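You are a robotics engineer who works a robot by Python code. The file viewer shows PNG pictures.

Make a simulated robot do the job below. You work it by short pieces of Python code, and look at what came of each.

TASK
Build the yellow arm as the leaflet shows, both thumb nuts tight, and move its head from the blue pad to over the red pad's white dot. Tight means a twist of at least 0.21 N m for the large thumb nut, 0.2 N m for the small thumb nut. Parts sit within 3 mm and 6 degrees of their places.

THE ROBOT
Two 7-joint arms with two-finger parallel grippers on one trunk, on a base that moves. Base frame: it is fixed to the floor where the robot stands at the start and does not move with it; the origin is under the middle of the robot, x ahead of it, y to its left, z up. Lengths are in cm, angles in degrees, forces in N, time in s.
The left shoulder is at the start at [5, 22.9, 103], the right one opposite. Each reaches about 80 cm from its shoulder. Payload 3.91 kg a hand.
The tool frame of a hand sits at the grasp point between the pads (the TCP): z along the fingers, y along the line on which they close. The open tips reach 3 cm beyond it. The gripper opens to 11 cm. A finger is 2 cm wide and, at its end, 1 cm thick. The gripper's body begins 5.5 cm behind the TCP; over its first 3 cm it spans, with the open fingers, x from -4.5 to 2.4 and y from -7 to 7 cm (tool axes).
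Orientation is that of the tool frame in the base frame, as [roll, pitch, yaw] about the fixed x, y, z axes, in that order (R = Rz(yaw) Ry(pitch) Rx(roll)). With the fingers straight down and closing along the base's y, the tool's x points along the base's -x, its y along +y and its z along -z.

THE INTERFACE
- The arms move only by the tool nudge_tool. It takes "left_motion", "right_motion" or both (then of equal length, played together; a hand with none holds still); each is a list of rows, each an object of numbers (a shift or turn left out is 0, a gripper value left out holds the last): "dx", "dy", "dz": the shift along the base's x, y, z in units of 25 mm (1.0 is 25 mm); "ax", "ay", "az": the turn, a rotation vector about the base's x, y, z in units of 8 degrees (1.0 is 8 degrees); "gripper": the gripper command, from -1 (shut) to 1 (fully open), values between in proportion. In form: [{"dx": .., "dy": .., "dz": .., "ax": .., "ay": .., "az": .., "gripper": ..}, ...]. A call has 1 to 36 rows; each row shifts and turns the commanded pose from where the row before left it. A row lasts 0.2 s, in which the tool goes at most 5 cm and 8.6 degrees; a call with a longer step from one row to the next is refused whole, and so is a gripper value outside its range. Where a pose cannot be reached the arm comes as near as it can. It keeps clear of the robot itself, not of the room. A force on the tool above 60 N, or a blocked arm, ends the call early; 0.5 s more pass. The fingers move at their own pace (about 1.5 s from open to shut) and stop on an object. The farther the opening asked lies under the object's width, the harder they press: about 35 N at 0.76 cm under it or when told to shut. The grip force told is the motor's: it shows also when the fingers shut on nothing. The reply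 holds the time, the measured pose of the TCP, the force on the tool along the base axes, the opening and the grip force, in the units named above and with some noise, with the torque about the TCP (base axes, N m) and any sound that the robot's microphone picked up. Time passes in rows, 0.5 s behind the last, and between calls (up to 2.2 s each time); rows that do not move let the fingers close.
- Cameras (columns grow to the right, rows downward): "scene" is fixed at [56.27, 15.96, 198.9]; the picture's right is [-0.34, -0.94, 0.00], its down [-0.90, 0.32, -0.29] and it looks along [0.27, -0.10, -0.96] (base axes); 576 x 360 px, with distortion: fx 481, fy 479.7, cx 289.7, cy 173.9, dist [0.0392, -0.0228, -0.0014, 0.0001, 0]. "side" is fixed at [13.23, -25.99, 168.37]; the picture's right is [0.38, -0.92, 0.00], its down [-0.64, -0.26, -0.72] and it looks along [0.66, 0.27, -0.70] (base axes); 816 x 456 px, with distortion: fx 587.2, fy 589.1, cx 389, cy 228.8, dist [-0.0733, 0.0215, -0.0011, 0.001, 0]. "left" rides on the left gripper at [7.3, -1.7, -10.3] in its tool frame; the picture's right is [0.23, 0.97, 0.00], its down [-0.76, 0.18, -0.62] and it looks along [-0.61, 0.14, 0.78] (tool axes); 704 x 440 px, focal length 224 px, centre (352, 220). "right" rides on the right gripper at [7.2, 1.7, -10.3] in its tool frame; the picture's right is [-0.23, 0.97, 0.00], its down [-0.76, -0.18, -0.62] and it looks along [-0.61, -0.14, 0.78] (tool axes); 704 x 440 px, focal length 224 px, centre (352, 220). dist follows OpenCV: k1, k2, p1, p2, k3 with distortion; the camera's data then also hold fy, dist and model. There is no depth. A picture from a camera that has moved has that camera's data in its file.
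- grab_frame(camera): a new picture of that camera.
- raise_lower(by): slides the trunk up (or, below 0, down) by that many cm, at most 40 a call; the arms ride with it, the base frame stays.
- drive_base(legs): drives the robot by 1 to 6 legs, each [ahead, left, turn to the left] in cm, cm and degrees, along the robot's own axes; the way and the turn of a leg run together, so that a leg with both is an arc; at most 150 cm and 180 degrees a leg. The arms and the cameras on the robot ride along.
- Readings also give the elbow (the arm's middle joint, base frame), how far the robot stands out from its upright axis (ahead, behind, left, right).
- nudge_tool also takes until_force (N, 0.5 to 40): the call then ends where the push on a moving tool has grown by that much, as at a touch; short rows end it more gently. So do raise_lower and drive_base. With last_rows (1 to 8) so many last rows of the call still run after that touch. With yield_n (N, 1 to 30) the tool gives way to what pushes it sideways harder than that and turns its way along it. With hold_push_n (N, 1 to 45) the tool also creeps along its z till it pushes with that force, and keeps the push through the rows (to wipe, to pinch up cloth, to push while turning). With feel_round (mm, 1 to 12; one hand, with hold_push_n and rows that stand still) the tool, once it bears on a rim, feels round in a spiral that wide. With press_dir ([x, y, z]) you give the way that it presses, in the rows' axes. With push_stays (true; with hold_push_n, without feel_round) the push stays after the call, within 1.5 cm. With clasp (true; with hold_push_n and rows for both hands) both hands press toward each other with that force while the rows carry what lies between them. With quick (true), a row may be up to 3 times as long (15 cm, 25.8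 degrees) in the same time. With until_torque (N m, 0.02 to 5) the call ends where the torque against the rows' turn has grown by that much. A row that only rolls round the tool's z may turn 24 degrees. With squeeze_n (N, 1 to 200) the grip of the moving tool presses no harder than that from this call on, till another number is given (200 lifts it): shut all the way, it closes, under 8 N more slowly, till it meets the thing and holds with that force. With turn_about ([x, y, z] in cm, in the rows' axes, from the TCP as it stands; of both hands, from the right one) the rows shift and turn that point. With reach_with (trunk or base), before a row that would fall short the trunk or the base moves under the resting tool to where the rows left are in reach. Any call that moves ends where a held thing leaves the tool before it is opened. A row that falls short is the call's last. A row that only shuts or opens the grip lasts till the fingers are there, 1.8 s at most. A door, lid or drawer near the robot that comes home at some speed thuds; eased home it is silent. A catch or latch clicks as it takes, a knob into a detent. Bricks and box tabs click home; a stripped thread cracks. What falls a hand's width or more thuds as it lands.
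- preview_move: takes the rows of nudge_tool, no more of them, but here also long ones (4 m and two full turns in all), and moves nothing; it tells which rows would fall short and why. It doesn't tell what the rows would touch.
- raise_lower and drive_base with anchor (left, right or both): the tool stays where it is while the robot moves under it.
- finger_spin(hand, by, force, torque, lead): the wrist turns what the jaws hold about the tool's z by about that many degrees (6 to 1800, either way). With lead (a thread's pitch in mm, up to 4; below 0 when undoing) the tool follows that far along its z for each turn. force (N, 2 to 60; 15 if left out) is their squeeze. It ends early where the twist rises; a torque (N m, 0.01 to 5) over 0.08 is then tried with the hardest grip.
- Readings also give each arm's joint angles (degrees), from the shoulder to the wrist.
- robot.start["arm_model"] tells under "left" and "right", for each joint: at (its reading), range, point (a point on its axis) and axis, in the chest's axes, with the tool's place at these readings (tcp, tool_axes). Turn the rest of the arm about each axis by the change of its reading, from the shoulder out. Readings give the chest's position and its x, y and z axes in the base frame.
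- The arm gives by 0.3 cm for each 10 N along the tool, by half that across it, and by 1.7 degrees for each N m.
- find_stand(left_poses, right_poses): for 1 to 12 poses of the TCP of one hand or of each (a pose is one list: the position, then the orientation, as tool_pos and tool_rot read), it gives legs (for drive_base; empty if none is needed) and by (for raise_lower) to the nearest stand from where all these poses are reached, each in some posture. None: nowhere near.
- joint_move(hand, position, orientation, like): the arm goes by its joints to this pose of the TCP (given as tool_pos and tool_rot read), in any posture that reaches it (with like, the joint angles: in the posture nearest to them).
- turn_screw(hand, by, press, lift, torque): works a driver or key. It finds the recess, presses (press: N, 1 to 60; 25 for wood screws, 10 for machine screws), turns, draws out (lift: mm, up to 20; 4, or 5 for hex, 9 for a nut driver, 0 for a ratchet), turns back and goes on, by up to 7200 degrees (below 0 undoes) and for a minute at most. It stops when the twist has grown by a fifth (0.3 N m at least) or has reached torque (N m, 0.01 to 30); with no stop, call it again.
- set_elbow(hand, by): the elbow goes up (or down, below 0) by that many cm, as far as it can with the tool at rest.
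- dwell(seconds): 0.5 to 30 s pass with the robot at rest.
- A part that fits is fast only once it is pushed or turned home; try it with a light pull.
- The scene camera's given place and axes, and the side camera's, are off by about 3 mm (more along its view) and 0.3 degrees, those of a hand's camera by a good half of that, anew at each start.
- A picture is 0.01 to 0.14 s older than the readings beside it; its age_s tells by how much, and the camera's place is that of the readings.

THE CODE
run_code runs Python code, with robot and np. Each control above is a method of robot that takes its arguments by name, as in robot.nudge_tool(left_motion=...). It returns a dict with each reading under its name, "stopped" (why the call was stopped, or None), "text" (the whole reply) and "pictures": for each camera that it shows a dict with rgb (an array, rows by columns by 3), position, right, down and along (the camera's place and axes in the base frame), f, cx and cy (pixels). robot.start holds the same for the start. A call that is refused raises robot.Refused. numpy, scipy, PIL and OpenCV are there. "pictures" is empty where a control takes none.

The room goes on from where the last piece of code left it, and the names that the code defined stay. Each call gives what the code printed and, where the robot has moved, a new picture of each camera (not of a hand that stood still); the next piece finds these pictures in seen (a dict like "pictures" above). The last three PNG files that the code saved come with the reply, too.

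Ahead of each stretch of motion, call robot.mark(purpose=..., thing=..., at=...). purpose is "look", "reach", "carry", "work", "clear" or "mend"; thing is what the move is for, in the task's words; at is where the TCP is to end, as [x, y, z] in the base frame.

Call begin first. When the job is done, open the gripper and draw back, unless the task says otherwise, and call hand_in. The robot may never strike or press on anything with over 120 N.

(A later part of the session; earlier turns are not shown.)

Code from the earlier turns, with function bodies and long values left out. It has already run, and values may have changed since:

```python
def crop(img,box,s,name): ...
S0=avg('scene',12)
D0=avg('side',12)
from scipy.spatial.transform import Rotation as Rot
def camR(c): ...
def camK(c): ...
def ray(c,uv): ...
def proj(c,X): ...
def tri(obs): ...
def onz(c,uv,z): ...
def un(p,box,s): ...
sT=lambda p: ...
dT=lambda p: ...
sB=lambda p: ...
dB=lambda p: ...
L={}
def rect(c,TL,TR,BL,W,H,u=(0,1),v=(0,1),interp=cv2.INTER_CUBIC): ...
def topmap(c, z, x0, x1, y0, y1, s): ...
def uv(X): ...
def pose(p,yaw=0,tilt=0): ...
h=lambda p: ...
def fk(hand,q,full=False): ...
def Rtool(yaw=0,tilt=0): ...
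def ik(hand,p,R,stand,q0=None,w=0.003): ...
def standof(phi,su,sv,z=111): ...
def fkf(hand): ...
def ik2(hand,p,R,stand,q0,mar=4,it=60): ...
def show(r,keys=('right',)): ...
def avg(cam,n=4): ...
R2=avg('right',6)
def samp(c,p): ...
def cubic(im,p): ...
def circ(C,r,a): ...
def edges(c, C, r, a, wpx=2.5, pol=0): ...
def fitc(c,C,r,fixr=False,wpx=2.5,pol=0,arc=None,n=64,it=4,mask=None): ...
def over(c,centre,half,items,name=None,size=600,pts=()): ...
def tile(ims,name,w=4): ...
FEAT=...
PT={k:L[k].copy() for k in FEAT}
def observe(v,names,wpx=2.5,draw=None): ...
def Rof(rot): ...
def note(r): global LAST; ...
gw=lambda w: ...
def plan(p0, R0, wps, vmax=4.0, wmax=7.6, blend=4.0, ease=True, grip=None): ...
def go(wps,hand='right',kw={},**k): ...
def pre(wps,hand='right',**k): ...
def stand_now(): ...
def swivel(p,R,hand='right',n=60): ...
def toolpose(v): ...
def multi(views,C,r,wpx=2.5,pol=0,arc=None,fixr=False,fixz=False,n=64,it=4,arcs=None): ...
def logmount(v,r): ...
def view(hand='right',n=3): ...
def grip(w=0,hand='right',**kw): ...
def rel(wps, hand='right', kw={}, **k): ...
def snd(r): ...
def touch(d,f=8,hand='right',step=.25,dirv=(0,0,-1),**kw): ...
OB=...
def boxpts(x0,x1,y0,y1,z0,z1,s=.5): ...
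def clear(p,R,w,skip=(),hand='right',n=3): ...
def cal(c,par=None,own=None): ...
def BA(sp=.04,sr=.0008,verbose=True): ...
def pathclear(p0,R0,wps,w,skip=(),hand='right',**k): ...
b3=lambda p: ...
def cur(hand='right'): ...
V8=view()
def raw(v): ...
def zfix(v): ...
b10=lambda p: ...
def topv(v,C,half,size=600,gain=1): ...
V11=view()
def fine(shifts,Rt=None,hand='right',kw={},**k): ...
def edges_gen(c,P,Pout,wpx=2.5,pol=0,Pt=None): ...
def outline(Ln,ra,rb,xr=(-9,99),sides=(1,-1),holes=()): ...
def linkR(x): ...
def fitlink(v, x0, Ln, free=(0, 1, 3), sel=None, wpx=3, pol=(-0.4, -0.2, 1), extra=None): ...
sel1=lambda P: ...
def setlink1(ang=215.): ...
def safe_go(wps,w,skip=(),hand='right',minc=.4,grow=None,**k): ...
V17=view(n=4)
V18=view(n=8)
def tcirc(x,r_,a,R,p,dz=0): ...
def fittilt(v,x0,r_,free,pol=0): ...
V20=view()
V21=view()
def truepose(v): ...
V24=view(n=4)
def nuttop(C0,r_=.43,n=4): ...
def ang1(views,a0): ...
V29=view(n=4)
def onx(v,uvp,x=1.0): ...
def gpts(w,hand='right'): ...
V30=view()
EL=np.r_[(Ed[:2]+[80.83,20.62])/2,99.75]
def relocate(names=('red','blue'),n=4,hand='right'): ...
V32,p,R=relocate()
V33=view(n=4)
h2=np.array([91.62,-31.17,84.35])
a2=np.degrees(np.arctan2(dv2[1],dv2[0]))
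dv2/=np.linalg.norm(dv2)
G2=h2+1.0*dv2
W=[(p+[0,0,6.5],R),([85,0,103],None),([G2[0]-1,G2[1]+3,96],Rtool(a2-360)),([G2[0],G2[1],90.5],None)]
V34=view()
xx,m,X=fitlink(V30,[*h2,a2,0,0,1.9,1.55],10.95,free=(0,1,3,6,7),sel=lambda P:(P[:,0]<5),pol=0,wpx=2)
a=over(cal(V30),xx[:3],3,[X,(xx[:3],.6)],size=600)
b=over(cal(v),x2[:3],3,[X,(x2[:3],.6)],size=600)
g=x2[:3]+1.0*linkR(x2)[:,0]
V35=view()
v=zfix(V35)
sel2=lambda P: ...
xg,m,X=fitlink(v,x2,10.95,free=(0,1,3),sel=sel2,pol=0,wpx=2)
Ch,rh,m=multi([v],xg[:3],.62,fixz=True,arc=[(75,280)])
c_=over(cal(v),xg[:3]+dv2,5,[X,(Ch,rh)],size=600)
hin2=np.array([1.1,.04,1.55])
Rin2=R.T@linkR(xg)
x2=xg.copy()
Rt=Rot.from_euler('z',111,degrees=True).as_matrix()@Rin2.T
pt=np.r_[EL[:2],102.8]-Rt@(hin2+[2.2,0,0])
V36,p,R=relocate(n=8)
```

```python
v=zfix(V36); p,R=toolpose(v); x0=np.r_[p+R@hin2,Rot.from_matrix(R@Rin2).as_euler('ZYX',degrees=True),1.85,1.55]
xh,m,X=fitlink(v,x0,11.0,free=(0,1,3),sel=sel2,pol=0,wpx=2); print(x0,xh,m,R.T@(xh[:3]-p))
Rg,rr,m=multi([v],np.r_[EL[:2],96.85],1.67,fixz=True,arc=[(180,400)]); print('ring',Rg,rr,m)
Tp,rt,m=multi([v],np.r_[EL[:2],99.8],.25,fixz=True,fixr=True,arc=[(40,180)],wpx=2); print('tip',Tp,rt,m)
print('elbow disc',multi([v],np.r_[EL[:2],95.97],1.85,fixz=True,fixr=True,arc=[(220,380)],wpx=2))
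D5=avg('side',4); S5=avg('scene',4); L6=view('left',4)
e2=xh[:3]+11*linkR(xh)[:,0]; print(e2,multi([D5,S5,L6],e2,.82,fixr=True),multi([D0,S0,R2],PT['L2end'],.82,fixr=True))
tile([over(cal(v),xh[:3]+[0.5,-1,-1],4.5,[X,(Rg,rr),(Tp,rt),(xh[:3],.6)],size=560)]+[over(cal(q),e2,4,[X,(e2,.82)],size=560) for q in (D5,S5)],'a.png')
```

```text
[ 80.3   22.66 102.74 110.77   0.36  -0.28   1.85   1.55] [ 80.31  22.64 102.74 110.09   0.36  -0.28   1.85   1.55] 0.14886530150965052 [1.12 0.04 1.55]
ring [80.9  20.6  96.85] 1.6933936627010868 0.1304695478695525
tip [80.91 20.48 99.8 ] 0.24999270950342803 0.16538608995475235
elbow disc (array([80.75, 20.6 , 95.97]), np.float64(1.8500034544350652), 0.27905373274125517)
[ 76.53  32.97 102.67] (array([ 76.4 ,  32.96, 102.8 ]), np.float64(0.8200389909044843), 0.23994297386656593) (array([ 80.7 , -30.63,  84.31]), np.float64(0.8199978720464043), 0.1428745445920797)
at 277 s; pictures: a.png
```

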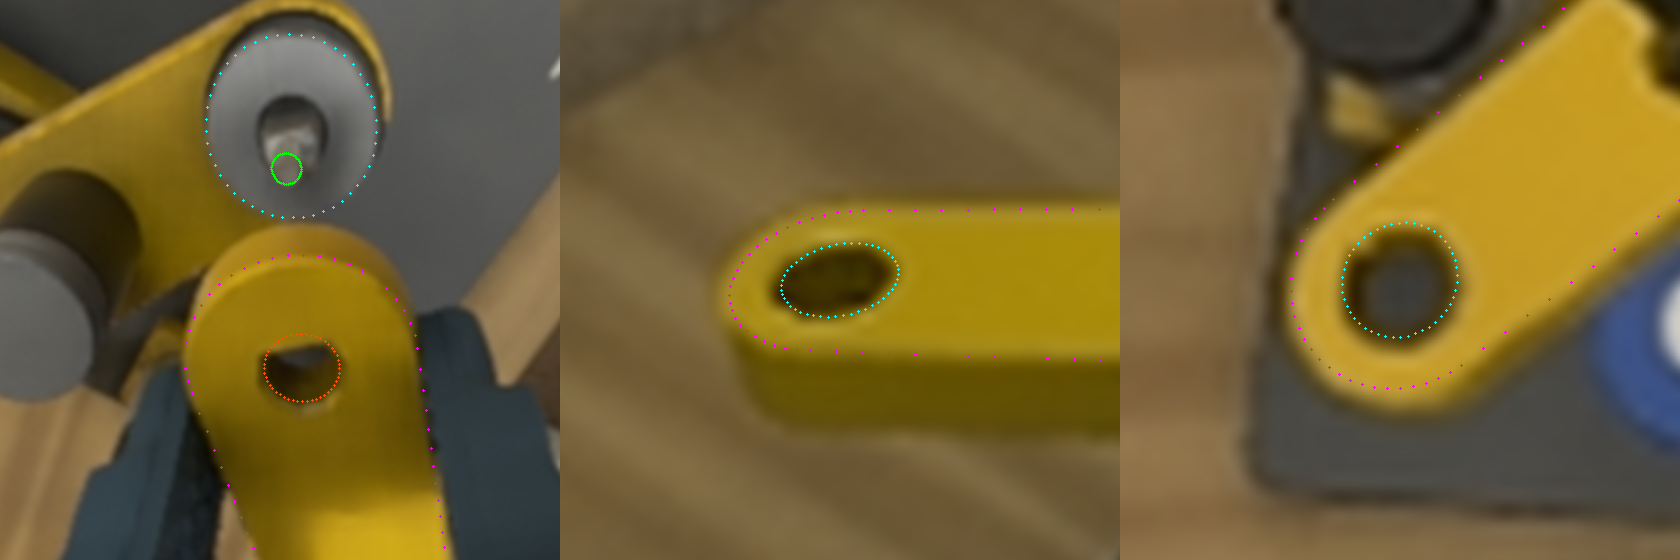

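```python
d=np.array([80.89,20.55])-xh[:2]; print(d,clear(p+np.r_[d,-4.5],R,4.3,['Aring','Adisc','Astud','A1']))
r=rel([np.r_[d,-.9],np.r_[d,98.85-(xh[2]-1.5)]],vmax=1.5,blend=.3,kw=dict(until_force=4))
V37=view(n=4); v=zfix(V37); p,R=toolpose(v); H=p+R@[1.11,.04,1.55]; print(H)
over(cal(v),H,2.5,[(H,.6),(np.r_[H[:2],99.8],.25)],'a.png',700)
```

```text
[ 0.58 -2.09] [(0.4, 'finger', 'Amotor'), (4.7, 'body', 'Amotor'), (6.8, 'finger', 'shaft')]
t=279.0 stopped=None | right pos=[80.44, 21.41, 102.0] rot=[-179.9, -0.1, -69.4] F=[0.7, 0.3, -0.2] M=[0.0, 0.0, -0.02] w=3.66 g=34.6 q=[104.1, 45.0, -88.0, 101.5, -77.9, 99.7, 157.5] el=[77.38, -7.84, 115.57]
[ 80.8   20.39 100.49]
at 279 s; pictures: scene, right, side, a.png
```

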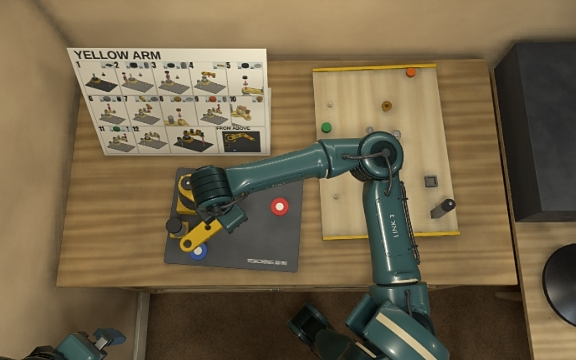

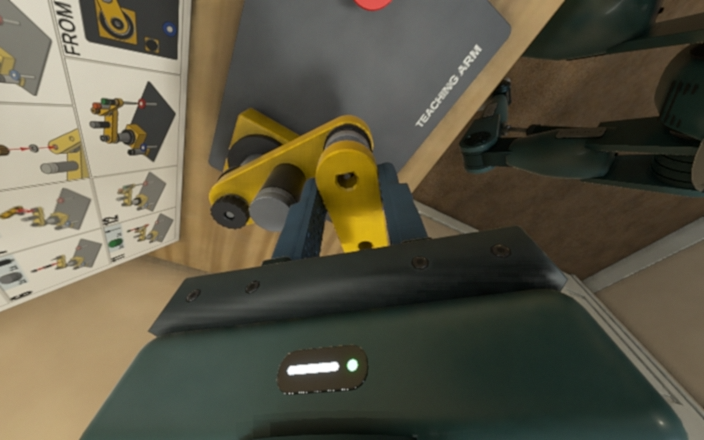

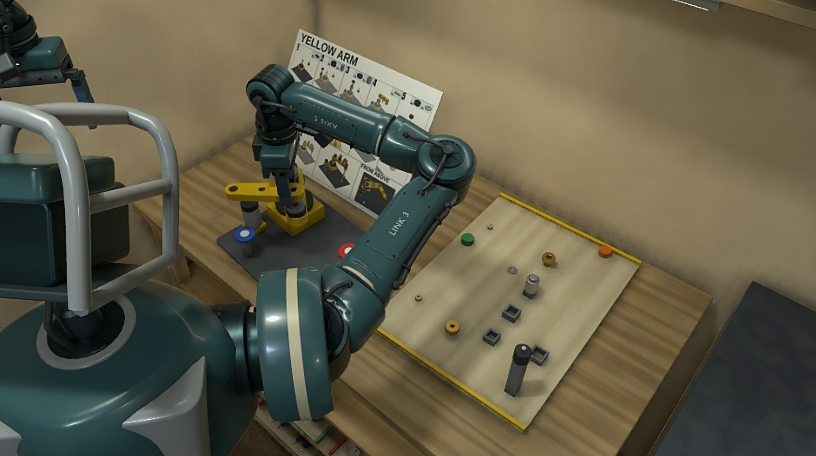

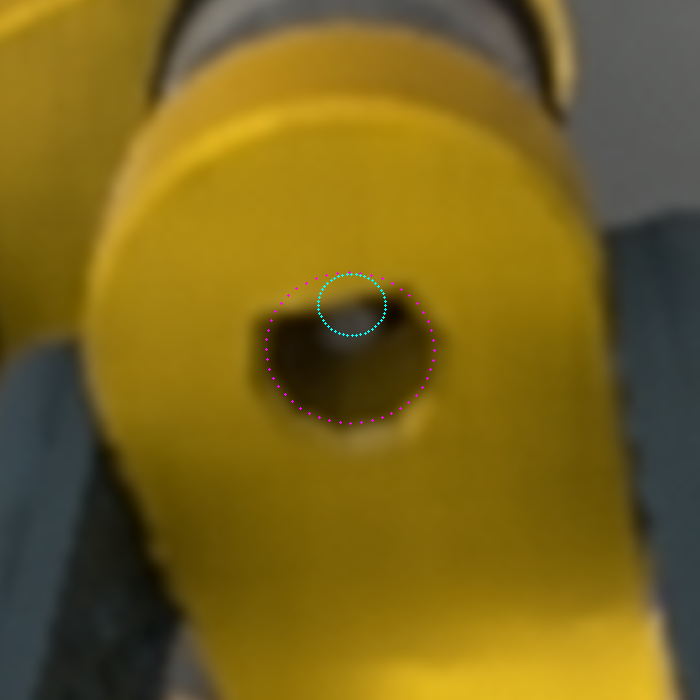

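```python
r=note(robot.nudge_tool(right_motion=[dict(dx=-.0/2.5,dy=.09/2.5,dz=-.1/2.5)]+[dict(dz=-.25/2.5)]*11,until_force=7)); show(r); snd(r)
V38=view(n=4); crop(V38['rgb'],(280,110,420,250),6,'a.png'); print(cur()[0])
```

```text
t=281.8 stopped=stopped in row 11 (right hand): the force on the tool changed by as much as was asked; the commanded pose now lies on the row's line, as far along as the tool got | right pos=[80.52, 21.6, 99.94] rot=[-180.0, 0.0, -69.3] F=[0.1, 0.4, 1.2] M=[0.03, 0.11, -0.01] w=3.66 g=34.8 q=[101.9, 45.4, -88.8, 102.4, -79.6, 97.6, 157.6] el=[77.57, -7.99, 114.5]
   >> heard: snap
   >> stopped in row 11 (right hand): the force on the tool changed by as much as was asked; the commanded pose now lies on the row's line, as far along as the tool got
[80.48 21.58 99.95]
at 282 s; pictures: scene, right, side, a.png
```

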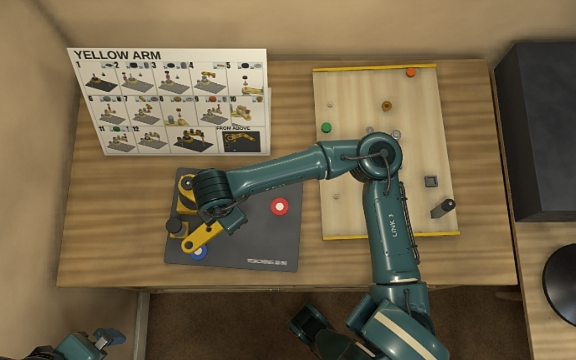

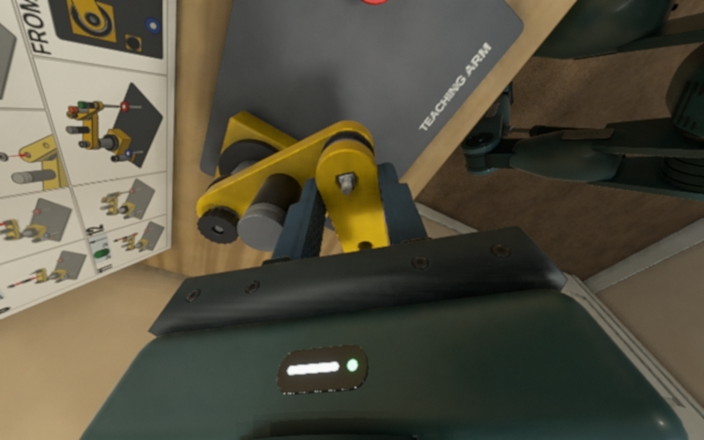

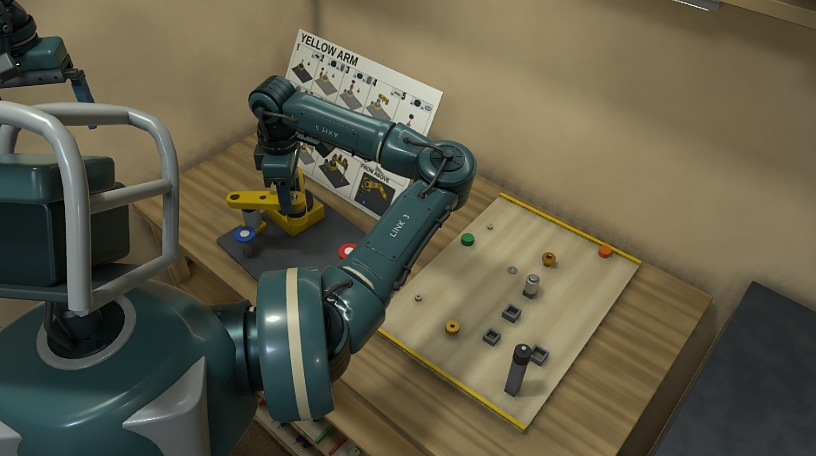

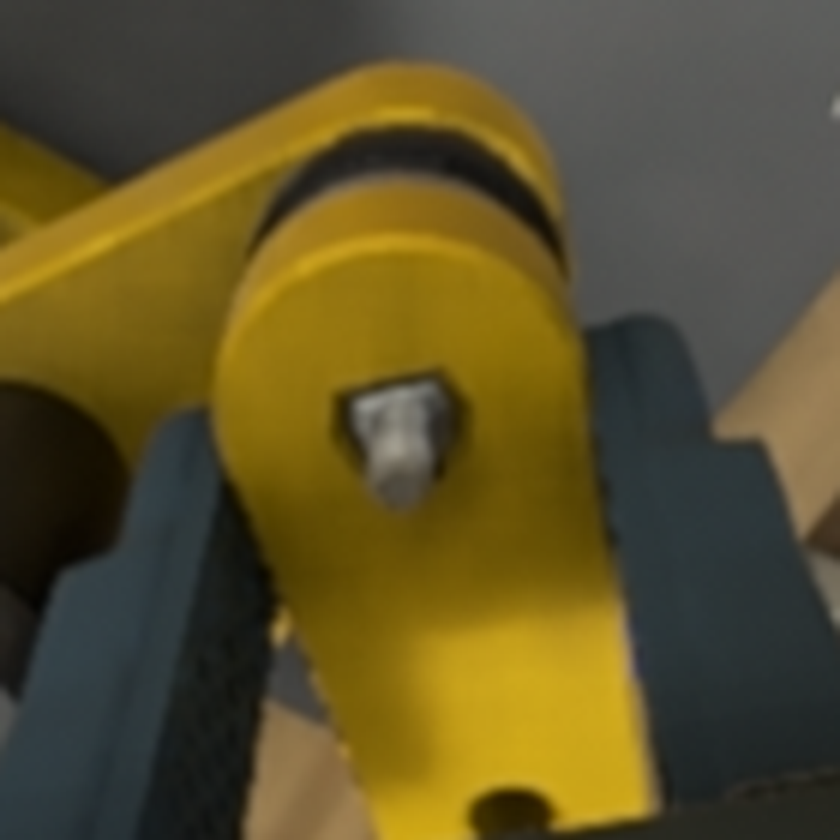

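```python
def setlink2(ang=110.5):
    d=np.array([np.cos(np.radians(ang)),np.sin(np.radians(ang))])
    for i,t in enumerate(np.linspace(0,1,9)): OB['A2_%d'%i]=(*(EL[:2]+11.03*t*d),1.85-.3*t,98.4)
    return d
d2=setlink2(); OB['Astud']=(*EL[:2],.32,99.85)
sw,rs_,m=multi([V35,V34,V21,V11,V8],L['smwasher'],.92,wpx=3); print(sw,rs_,m); print(multi([V35,V34,V11],sw,.38,wpx=2))
print('tip',multi([V17,V18,V20,V24,V29,V32,V33],np.r_[EL[:2],99.8],.22,wpx=2,pol=-1))
print(clear(np.r_[sw[:2],85.86],Rtool(-145),3.0))
robot.mark(purpose='clear',thing='short yellow link',at=[80.5,21.6,105.5])
r=grip(4.25); p,R=cur()
robot.mark(purpose='reach',thing='small washer (step 8)',at=[float(sw[0]),float(sw[1]),85.9])
W=[(p+[0,0,7],R),([86,0,103],None),([sw[0]-.5,sw[1]+2,95],Rtool(-145)),([sw[0],sw[1],89],None)]
r=safe_go(W,4.25,['A1','A2','Adisc','Aring'],blend=2.5,grow=(4,3.0),minc=.3)
V39=view(n=4); crop(V39['rgb'],(280,100,420,220),6,'a.png')
```

```text
[ 92.92 -19.17  83.1 ] 0.9666210151893126 0.14942995687791433
(array([ 92.94, -19.14,  83.07]), np.float64(0.38990446767705755), 0.20872205204764385)
tip (array([80.84, 20.6 , 99.86]), np.float64(0.2137388947735368), 0.23318407633748384)
[(3.3, 'finger', 'brass'), (3.9, 'body', 'smmotor'), (4.1, 'finger', 'smmotor')]
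t=282.4 stopped=None | right pos=[80.45, 21.55, 100.03] rot=[-180.0, 0.0, -69.3] F=[0.8, -0.6, -0.3] M=[0.0, 0.04, -0.01] w=4.26 g=0.1 q=[101.9, 45.6, -88.7, 102.6, -79.6, 97.6, 157.6] el=[77.37, -8.29, 114.41]
[(0.5, 'finger', 'Amotor', 0), (0.9, 'finger', 'Amotor', 0)] every row is in reach
t=286.7 stopped=None | right pos=[92.72, -19.34, 88.89] rot=[-179.7, -0.1, 35.0] F=[-0.8, 0.1, -0.4] M=[0.0, 0.05, 0.0] w=2.98 g=0.1 q=[87.5, 91.9, -91.2, 82.0, -89.1, 86.3, -14.6] el=[64.04, -27.88, 109.62]
at 287 s; pictures: scene, right, side, a.png
```

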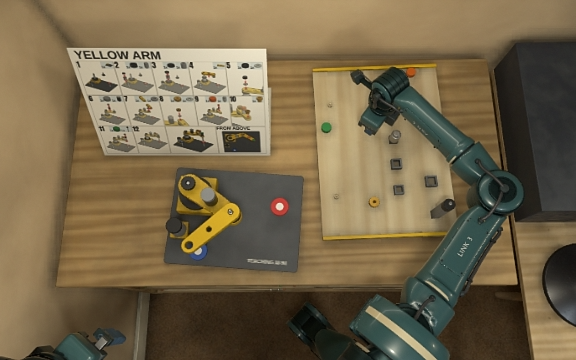

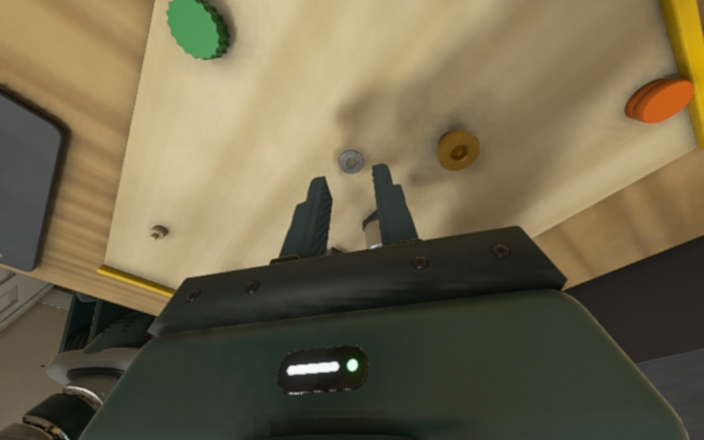

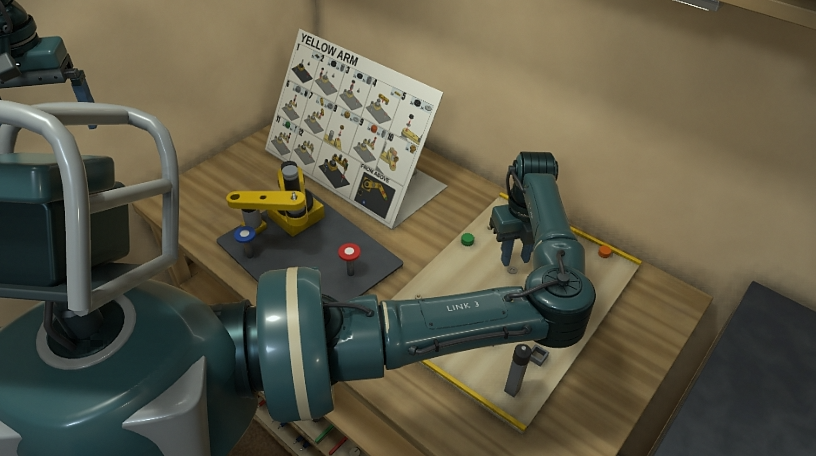

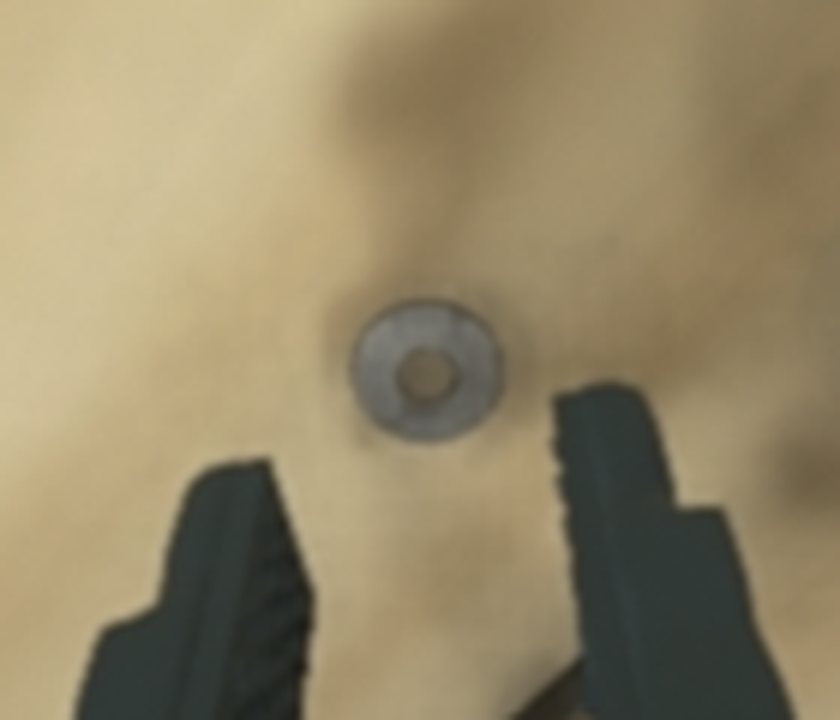

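```python
v=zfix(V39); p,R=toolpose(v); C,r_,m=multi([v],np.r_[sw[:2],83.0],.98,fixz=True,wpx=3); print(p,C,r_,m)
r=rel([np.r_[(C-p)[:2],86.4-p[2]]],vmax=2)
r=touch(1.0,3,step=.12)
r=note(robot.nudge_tool(right_motion=[{'gripper':-1}],hold_push_n=2,squeeze_n=16)); show(r); snd(r)
v=zfix(view(n=4)); p,R=toolpose(v); C,r_,m=multi([v],p+R@[0,0,2.88],.98,fixz=True,wpx=3); print(R.T@(C-p),r_,m); a=over(cal(v),C,2.5,[(C,r_)])
assert 1.7<r['right_width']<2.2
robot.mark(purpose='carry',thing='small washer onto the elbow stud',at=[80.85,20.6,101.4])
p,R=cur(); EL=np.array([80.84,20.6,99.85])
r=safe_go([(p+[-.5,.5,8],R),([84,5,104.3],None),(np.r_[EL[:2],104.1]-.7*Rtool(-145)[:,0],Rtool(-145))],2.0,blend=4)
V40,p,R=relocate(n=6); b=over(cal(V40),p+R@[0,0,2.9],2.5,[(p+R@[0,0,2.9],.98),(EL,.22)]); tile([a,b],'a.png')
```

```text
[ 92.83 -19.33  88.91] [ 93.02 -19.23  83.  ] 1.0154163660386846 0.10248816919387155
t=287.6 stopped=None | right pos=[92.88, -19.12, 86.27] rot=[-179.7, 0.0, 35.0] F=[-0.3, 0.3, -0.2] M=[0.02, 0.01, -0.01] w=2.98 g=0.2 q=[84.8, 90.9, -93.1, 81.3, -88.4, 81.9, -14.4] el=[64.45, -27.54, 109.52]
t=289.9 stopped=stopped in row 9 (right hand): the force on the tool changed by as much as was asked; the commanded pose now lies on the row's line, as far along as the tool got | right pos=[92.98, -19.03, 85.87] rot=[-179.8, 0.0, 35.0] F=[0.0, 0.1, 1.8] M=[0.0, -0.07, 0.01] w=2.98 g=0.2 q=[84.1, 90.6, -93.3, 80.9, -88.2, 80.9, -14.6] el=[64.37, -27.65, 109.38]
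   >> stopped in row 9 (right hand): the force on the tool changed by as much as was asked; the commanded pose now lies on the row's line, as far along as the tool got
t=291.1 stopped=None | right pos=[92.99, -19.04, 85.86] rot=[-180.0, 0.0, 35.0] F=[0.2, -0.1, 3.0] M=[-0.03, -0.02, 0.01] w=1.92 g=13.6 q=[84.0, 90.6, -93.3, 80.9, -88.3, 80.8, -14.5] el=[64.37, -27.65, 109.38]
[-0.12  0.01  2.88] 1.002391264834201 0.2630786727993574
[(1.3, 'finger', 'Astud', 13), (1.3, 'finger', 'Astud', 13)] every row is in reach
t=294.4 stopped=None | right pos=[80.22, 20.13, 103.98] rot=[-179.9, 0.0, 35.0] F=[0.7, 0.1, -0.4] M=[0.0, 0.02, 0.03] w=1.92 g=13.7 q=[102.1, 46.8, -82.1, 102.4, -77.9, 104.2, 53.1] el=[77.18, -8.75, 115.25]
landmarks ['red']
at 294 s; pictures: scene, right, side, a.png
```

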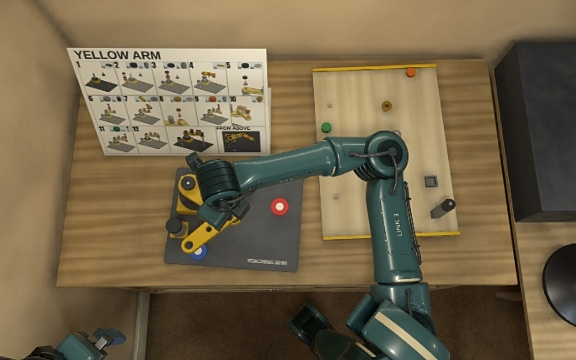

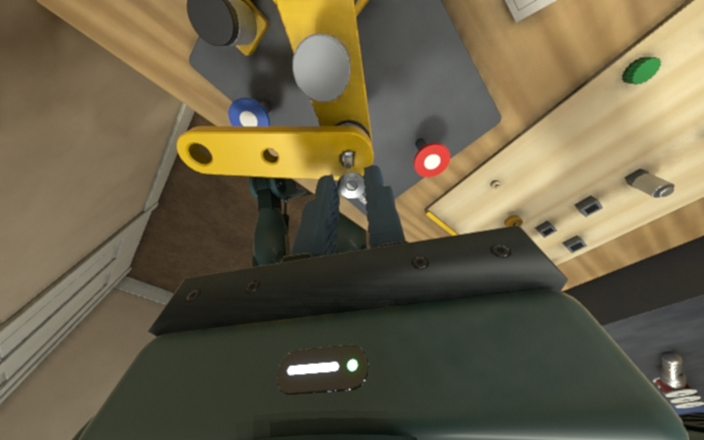

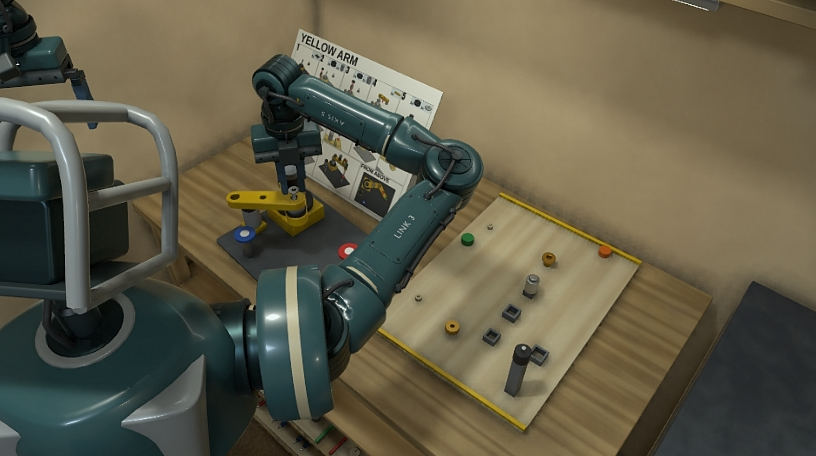

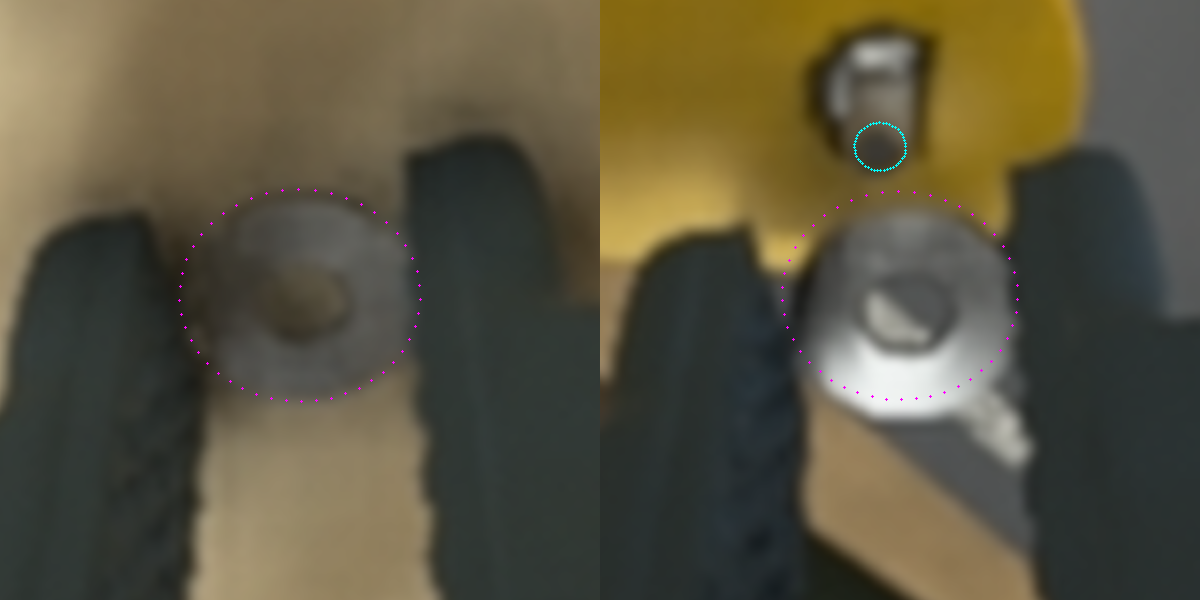

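```python
d2=np.array([np.cos(np.radians(110.5)),np.sin(np.radians(110.5)),0])
PT['A2mid']=np.r_[EL[:2],98.4]+5.85*d2; PT['A2end']=np.r_[EL[:2],98.4]+11.03*d2; FEAT['A2mid']=.58; FEAT['A2end']=.82
D6=avg('side',4); S6=avg('scene',4); L7=view('left',4)
for q in (V40,D6,S6,L7): observe(q,['A2mid','A2end'],wpx=3)
observe(L7,['red','blue']); _=BA(verbose=False); print(PT['A2mid'],PT['A2end'],np.degrees(np.arctan2(*(PT['A2end']-EL)[1::-1])),np.linalg.norm((PT['A2end']-EL)[:2]))
p,R=truepose(V40); C,r_,m=multi([V40],p+R@[-.15,0,2.86],.96,fixz=True,wpx=2); Ch,rh,m2=multi([V40],C,.39,fixz=True,wpx=2); print(p,R.T@(C-p),r_,m,R.T@(Ch-p),rh,m2)
print('tilt',fittilt(zfix(V40),[-.15,0,2.86,0,0],r_,(0,1,3))[:2])
swin=R.T@((C+Ch)/2-p); Tp=multi([V40],EL,.22,fixz=True,fixr=True,wpx=1.5,pol=1)[0]; print('tip',Tp)
d=(EL-(C+Ch)/2)[:2]; print(d)
r=rel([np.r_[d,99.85+.25+3.0-p[2]]],vmax=1)
V41,p,R=relocate(('red','A2mid','A2end'),n=6); C=p+R@swin; print(p,C,EL-C)
over(cal(V41),C,1.6,[(C,.39),(EL,.22),(np.r_[C[:2],99.85],.22)],'a.png',800)
```

```text
[78.79 26.02 98.51] [76.97 30.88 98.51] 110.63452788175134 10.980000059358776
[ 80.19  20.13 104.01] [-0.15  0.    2.86] 0.9749799681189147 0.1791747092657275 [-0.15  0.04  2.86] 0.39025953943875435 0.17399186364872352
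tilt (array([-0.14,  0.  ,  2.86, -1.41,  0.  ]), np.float64(0.1857232855351731))
tip [80.78 20.61 99.85]
[0.77 0.56]
t=295.4 stopped=None | right pos=[81.02, 20.83, 103.15] rot=[-179.9, 0.0, 35.0] F=[0.6, -0.2, 0.2] M=[0.0, -0.01, 0.01] w=1.92 g=13.1 q=[101.0, 45.8, -82.7, 100.4, -79.4, 103.2, 51.7] el=[77.66, -8.05, 114.97]
landmarks ['red', 'A2mid', 'A2end']
[ 81.08  20.77 103.09] [ 80.96  20.67 100.23] [-0.12 -0.07 -0.38]
at 295 s; pictures: scene, right, side, a.png
```

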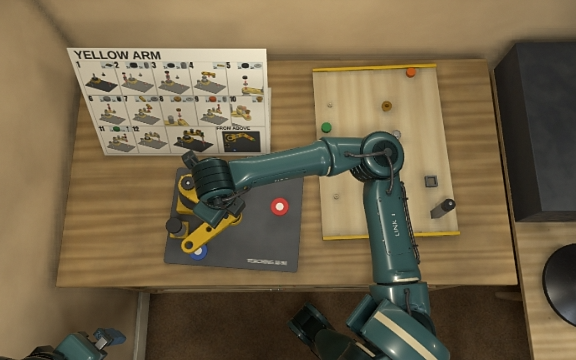

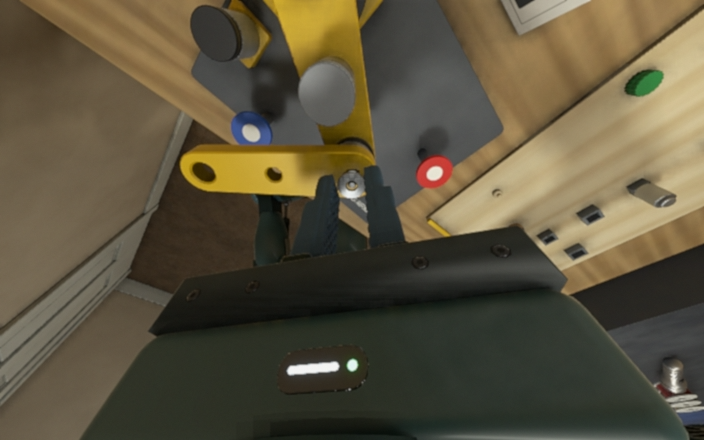

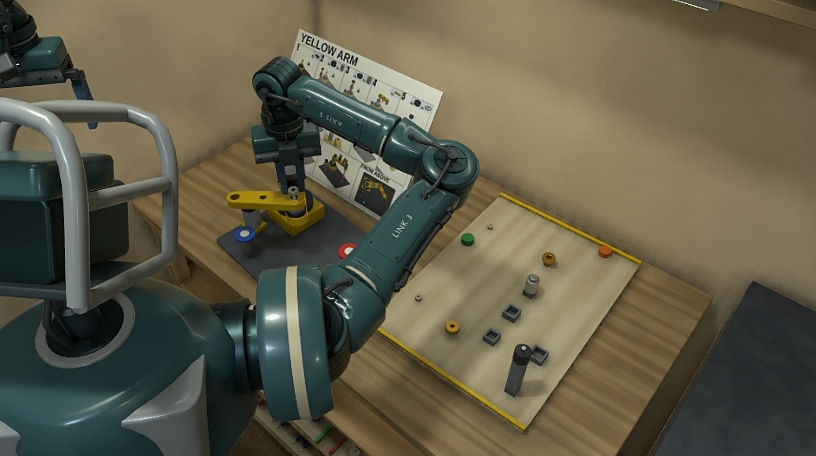

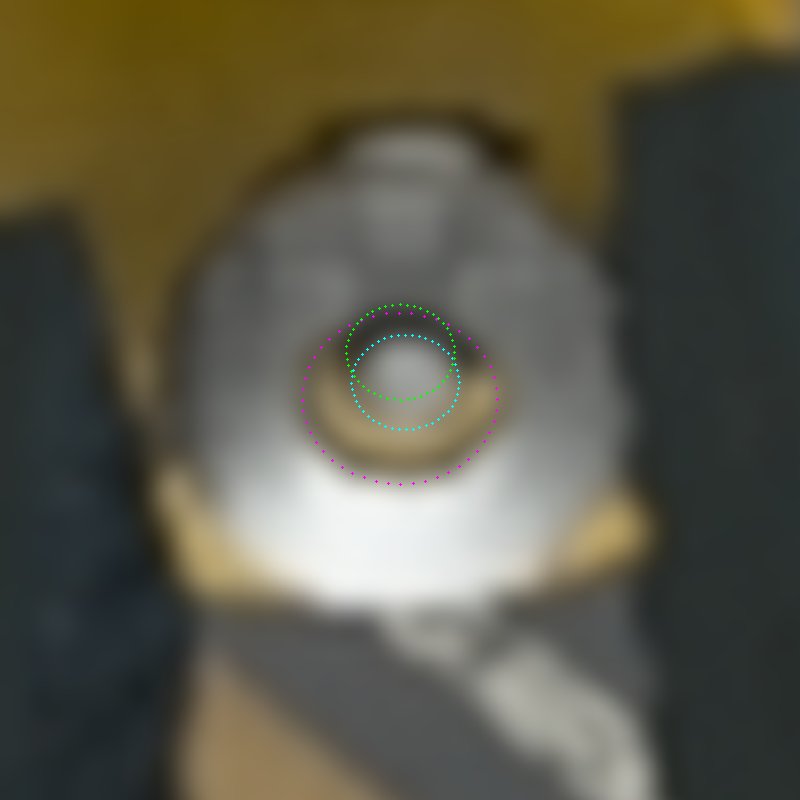

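```python
r=note(robot.nudge_tool(right_motion=[dict(dx=-.12/2.5,dy=-.07/2.5,dz=-.1/2.5),dict(dz=-.15/2.5)],until_force=3)); show(r)
V42,p,R=relocate(('red','A2mid','A2end'),n=6); C=p+R@swin; print(p,C,EL-C)
over(cal(V42),C,1.6,[(C,.39),(EL,.22),(np.r_[C[:2],99.85],.22)],'a.png',800)
```

```text
t=296.2 stopped=None | right pos=[80.83, 20.68, 102.74] rot=[-179.9, 0.0, 35.0] F=[0.5, -0.7, 0.4] M=[0.0, -0.03, -0.01] w=1.92 g=12.9 q=[100.7, 46.2, -82.7, 101.2, -79.4, 102.9, 52.1] el=[77.59, -8.34, 114.59]
landmarks ['red', 'A2mid', 'A2end']
[ 80.88  20.64 102.83] [80.77 20.55 99.97] [ 0.07  0.05 -0.12]
at 296 s; pictures: scene, side, a.png
```

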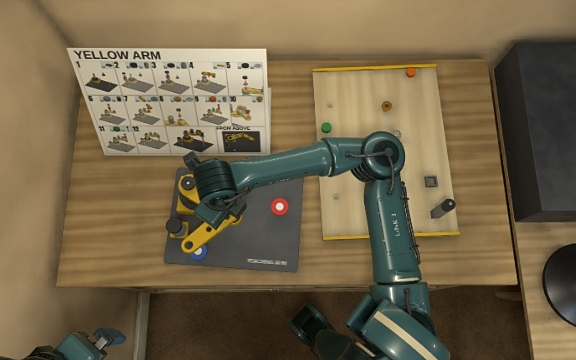

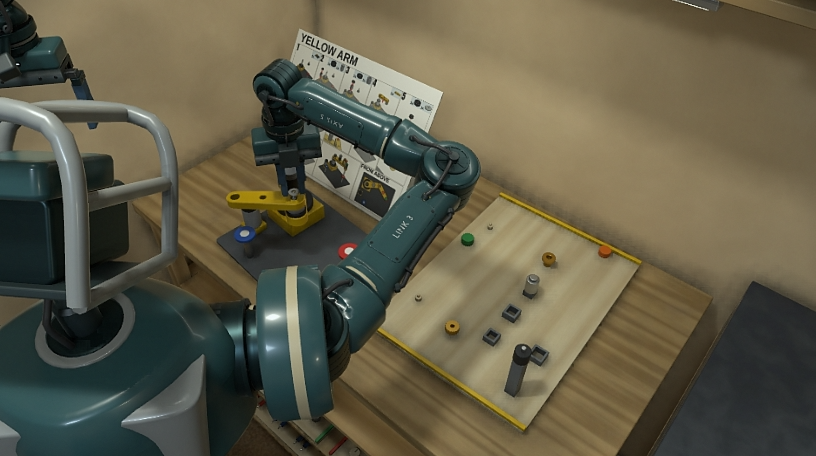

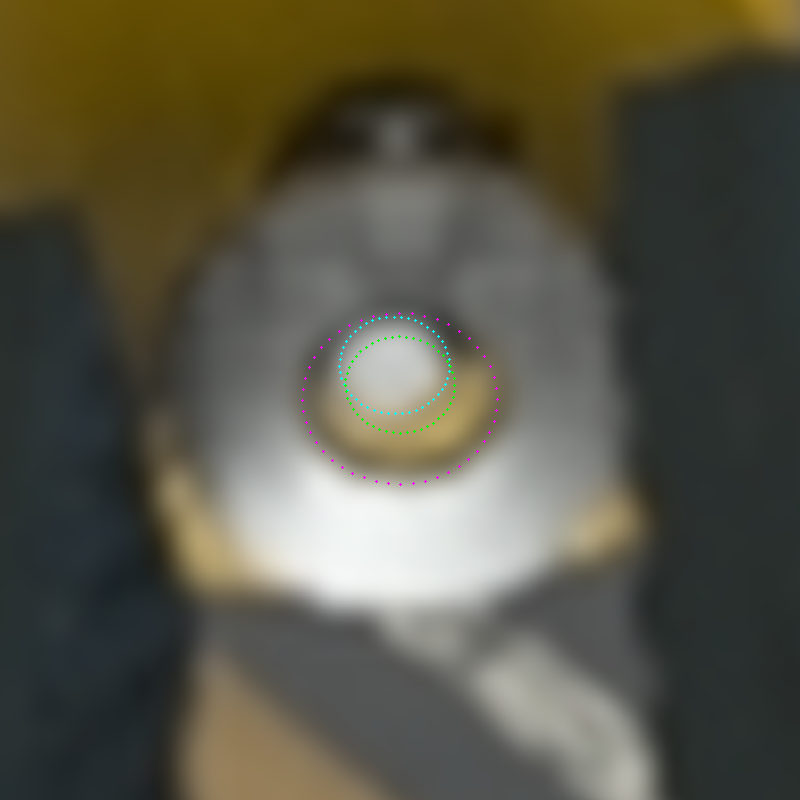

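```python
r=note(robot.nudge_tool(right_motion=[dict(dx=.028/2.5,dy=.022/2.5,dz=-.05/2.5)]+[dict(dz=-.14/2.5)]*12,until_force=3)); show(r); snd(r)
V43=view(n=4); p,R=toolpose(V43); over(cal(V43),p+R@swin,2.2,[(p+R@swin,.97)],'a.png',700)
```

```text
t=299.0 stopped=stopped in row 11 (right hand): the force on the tool changed by as much as was asked; the commanded pose now lies on the row's line, as far along as the tool got | right pos=[80.94, 20.58, 101.69] rot=[-179.9, 0.0, 35.0] F=[0.1, 0.6, -0.2] M=[0.03, 0.0, -0.01] w=1.92 g=13.7 q=[99.5, 46.4, -83.2, 101.9, -80.5, 101.7, 52.2] el=[77.46, -8.45, 114.31]
   >> stopped in row 11 (right hand): the force on the tool changed by as much as was asked; the commanded pose now lies on the row's line, as far along as the tool got
at 299 s; pictures: scene, right, side, a.png
```

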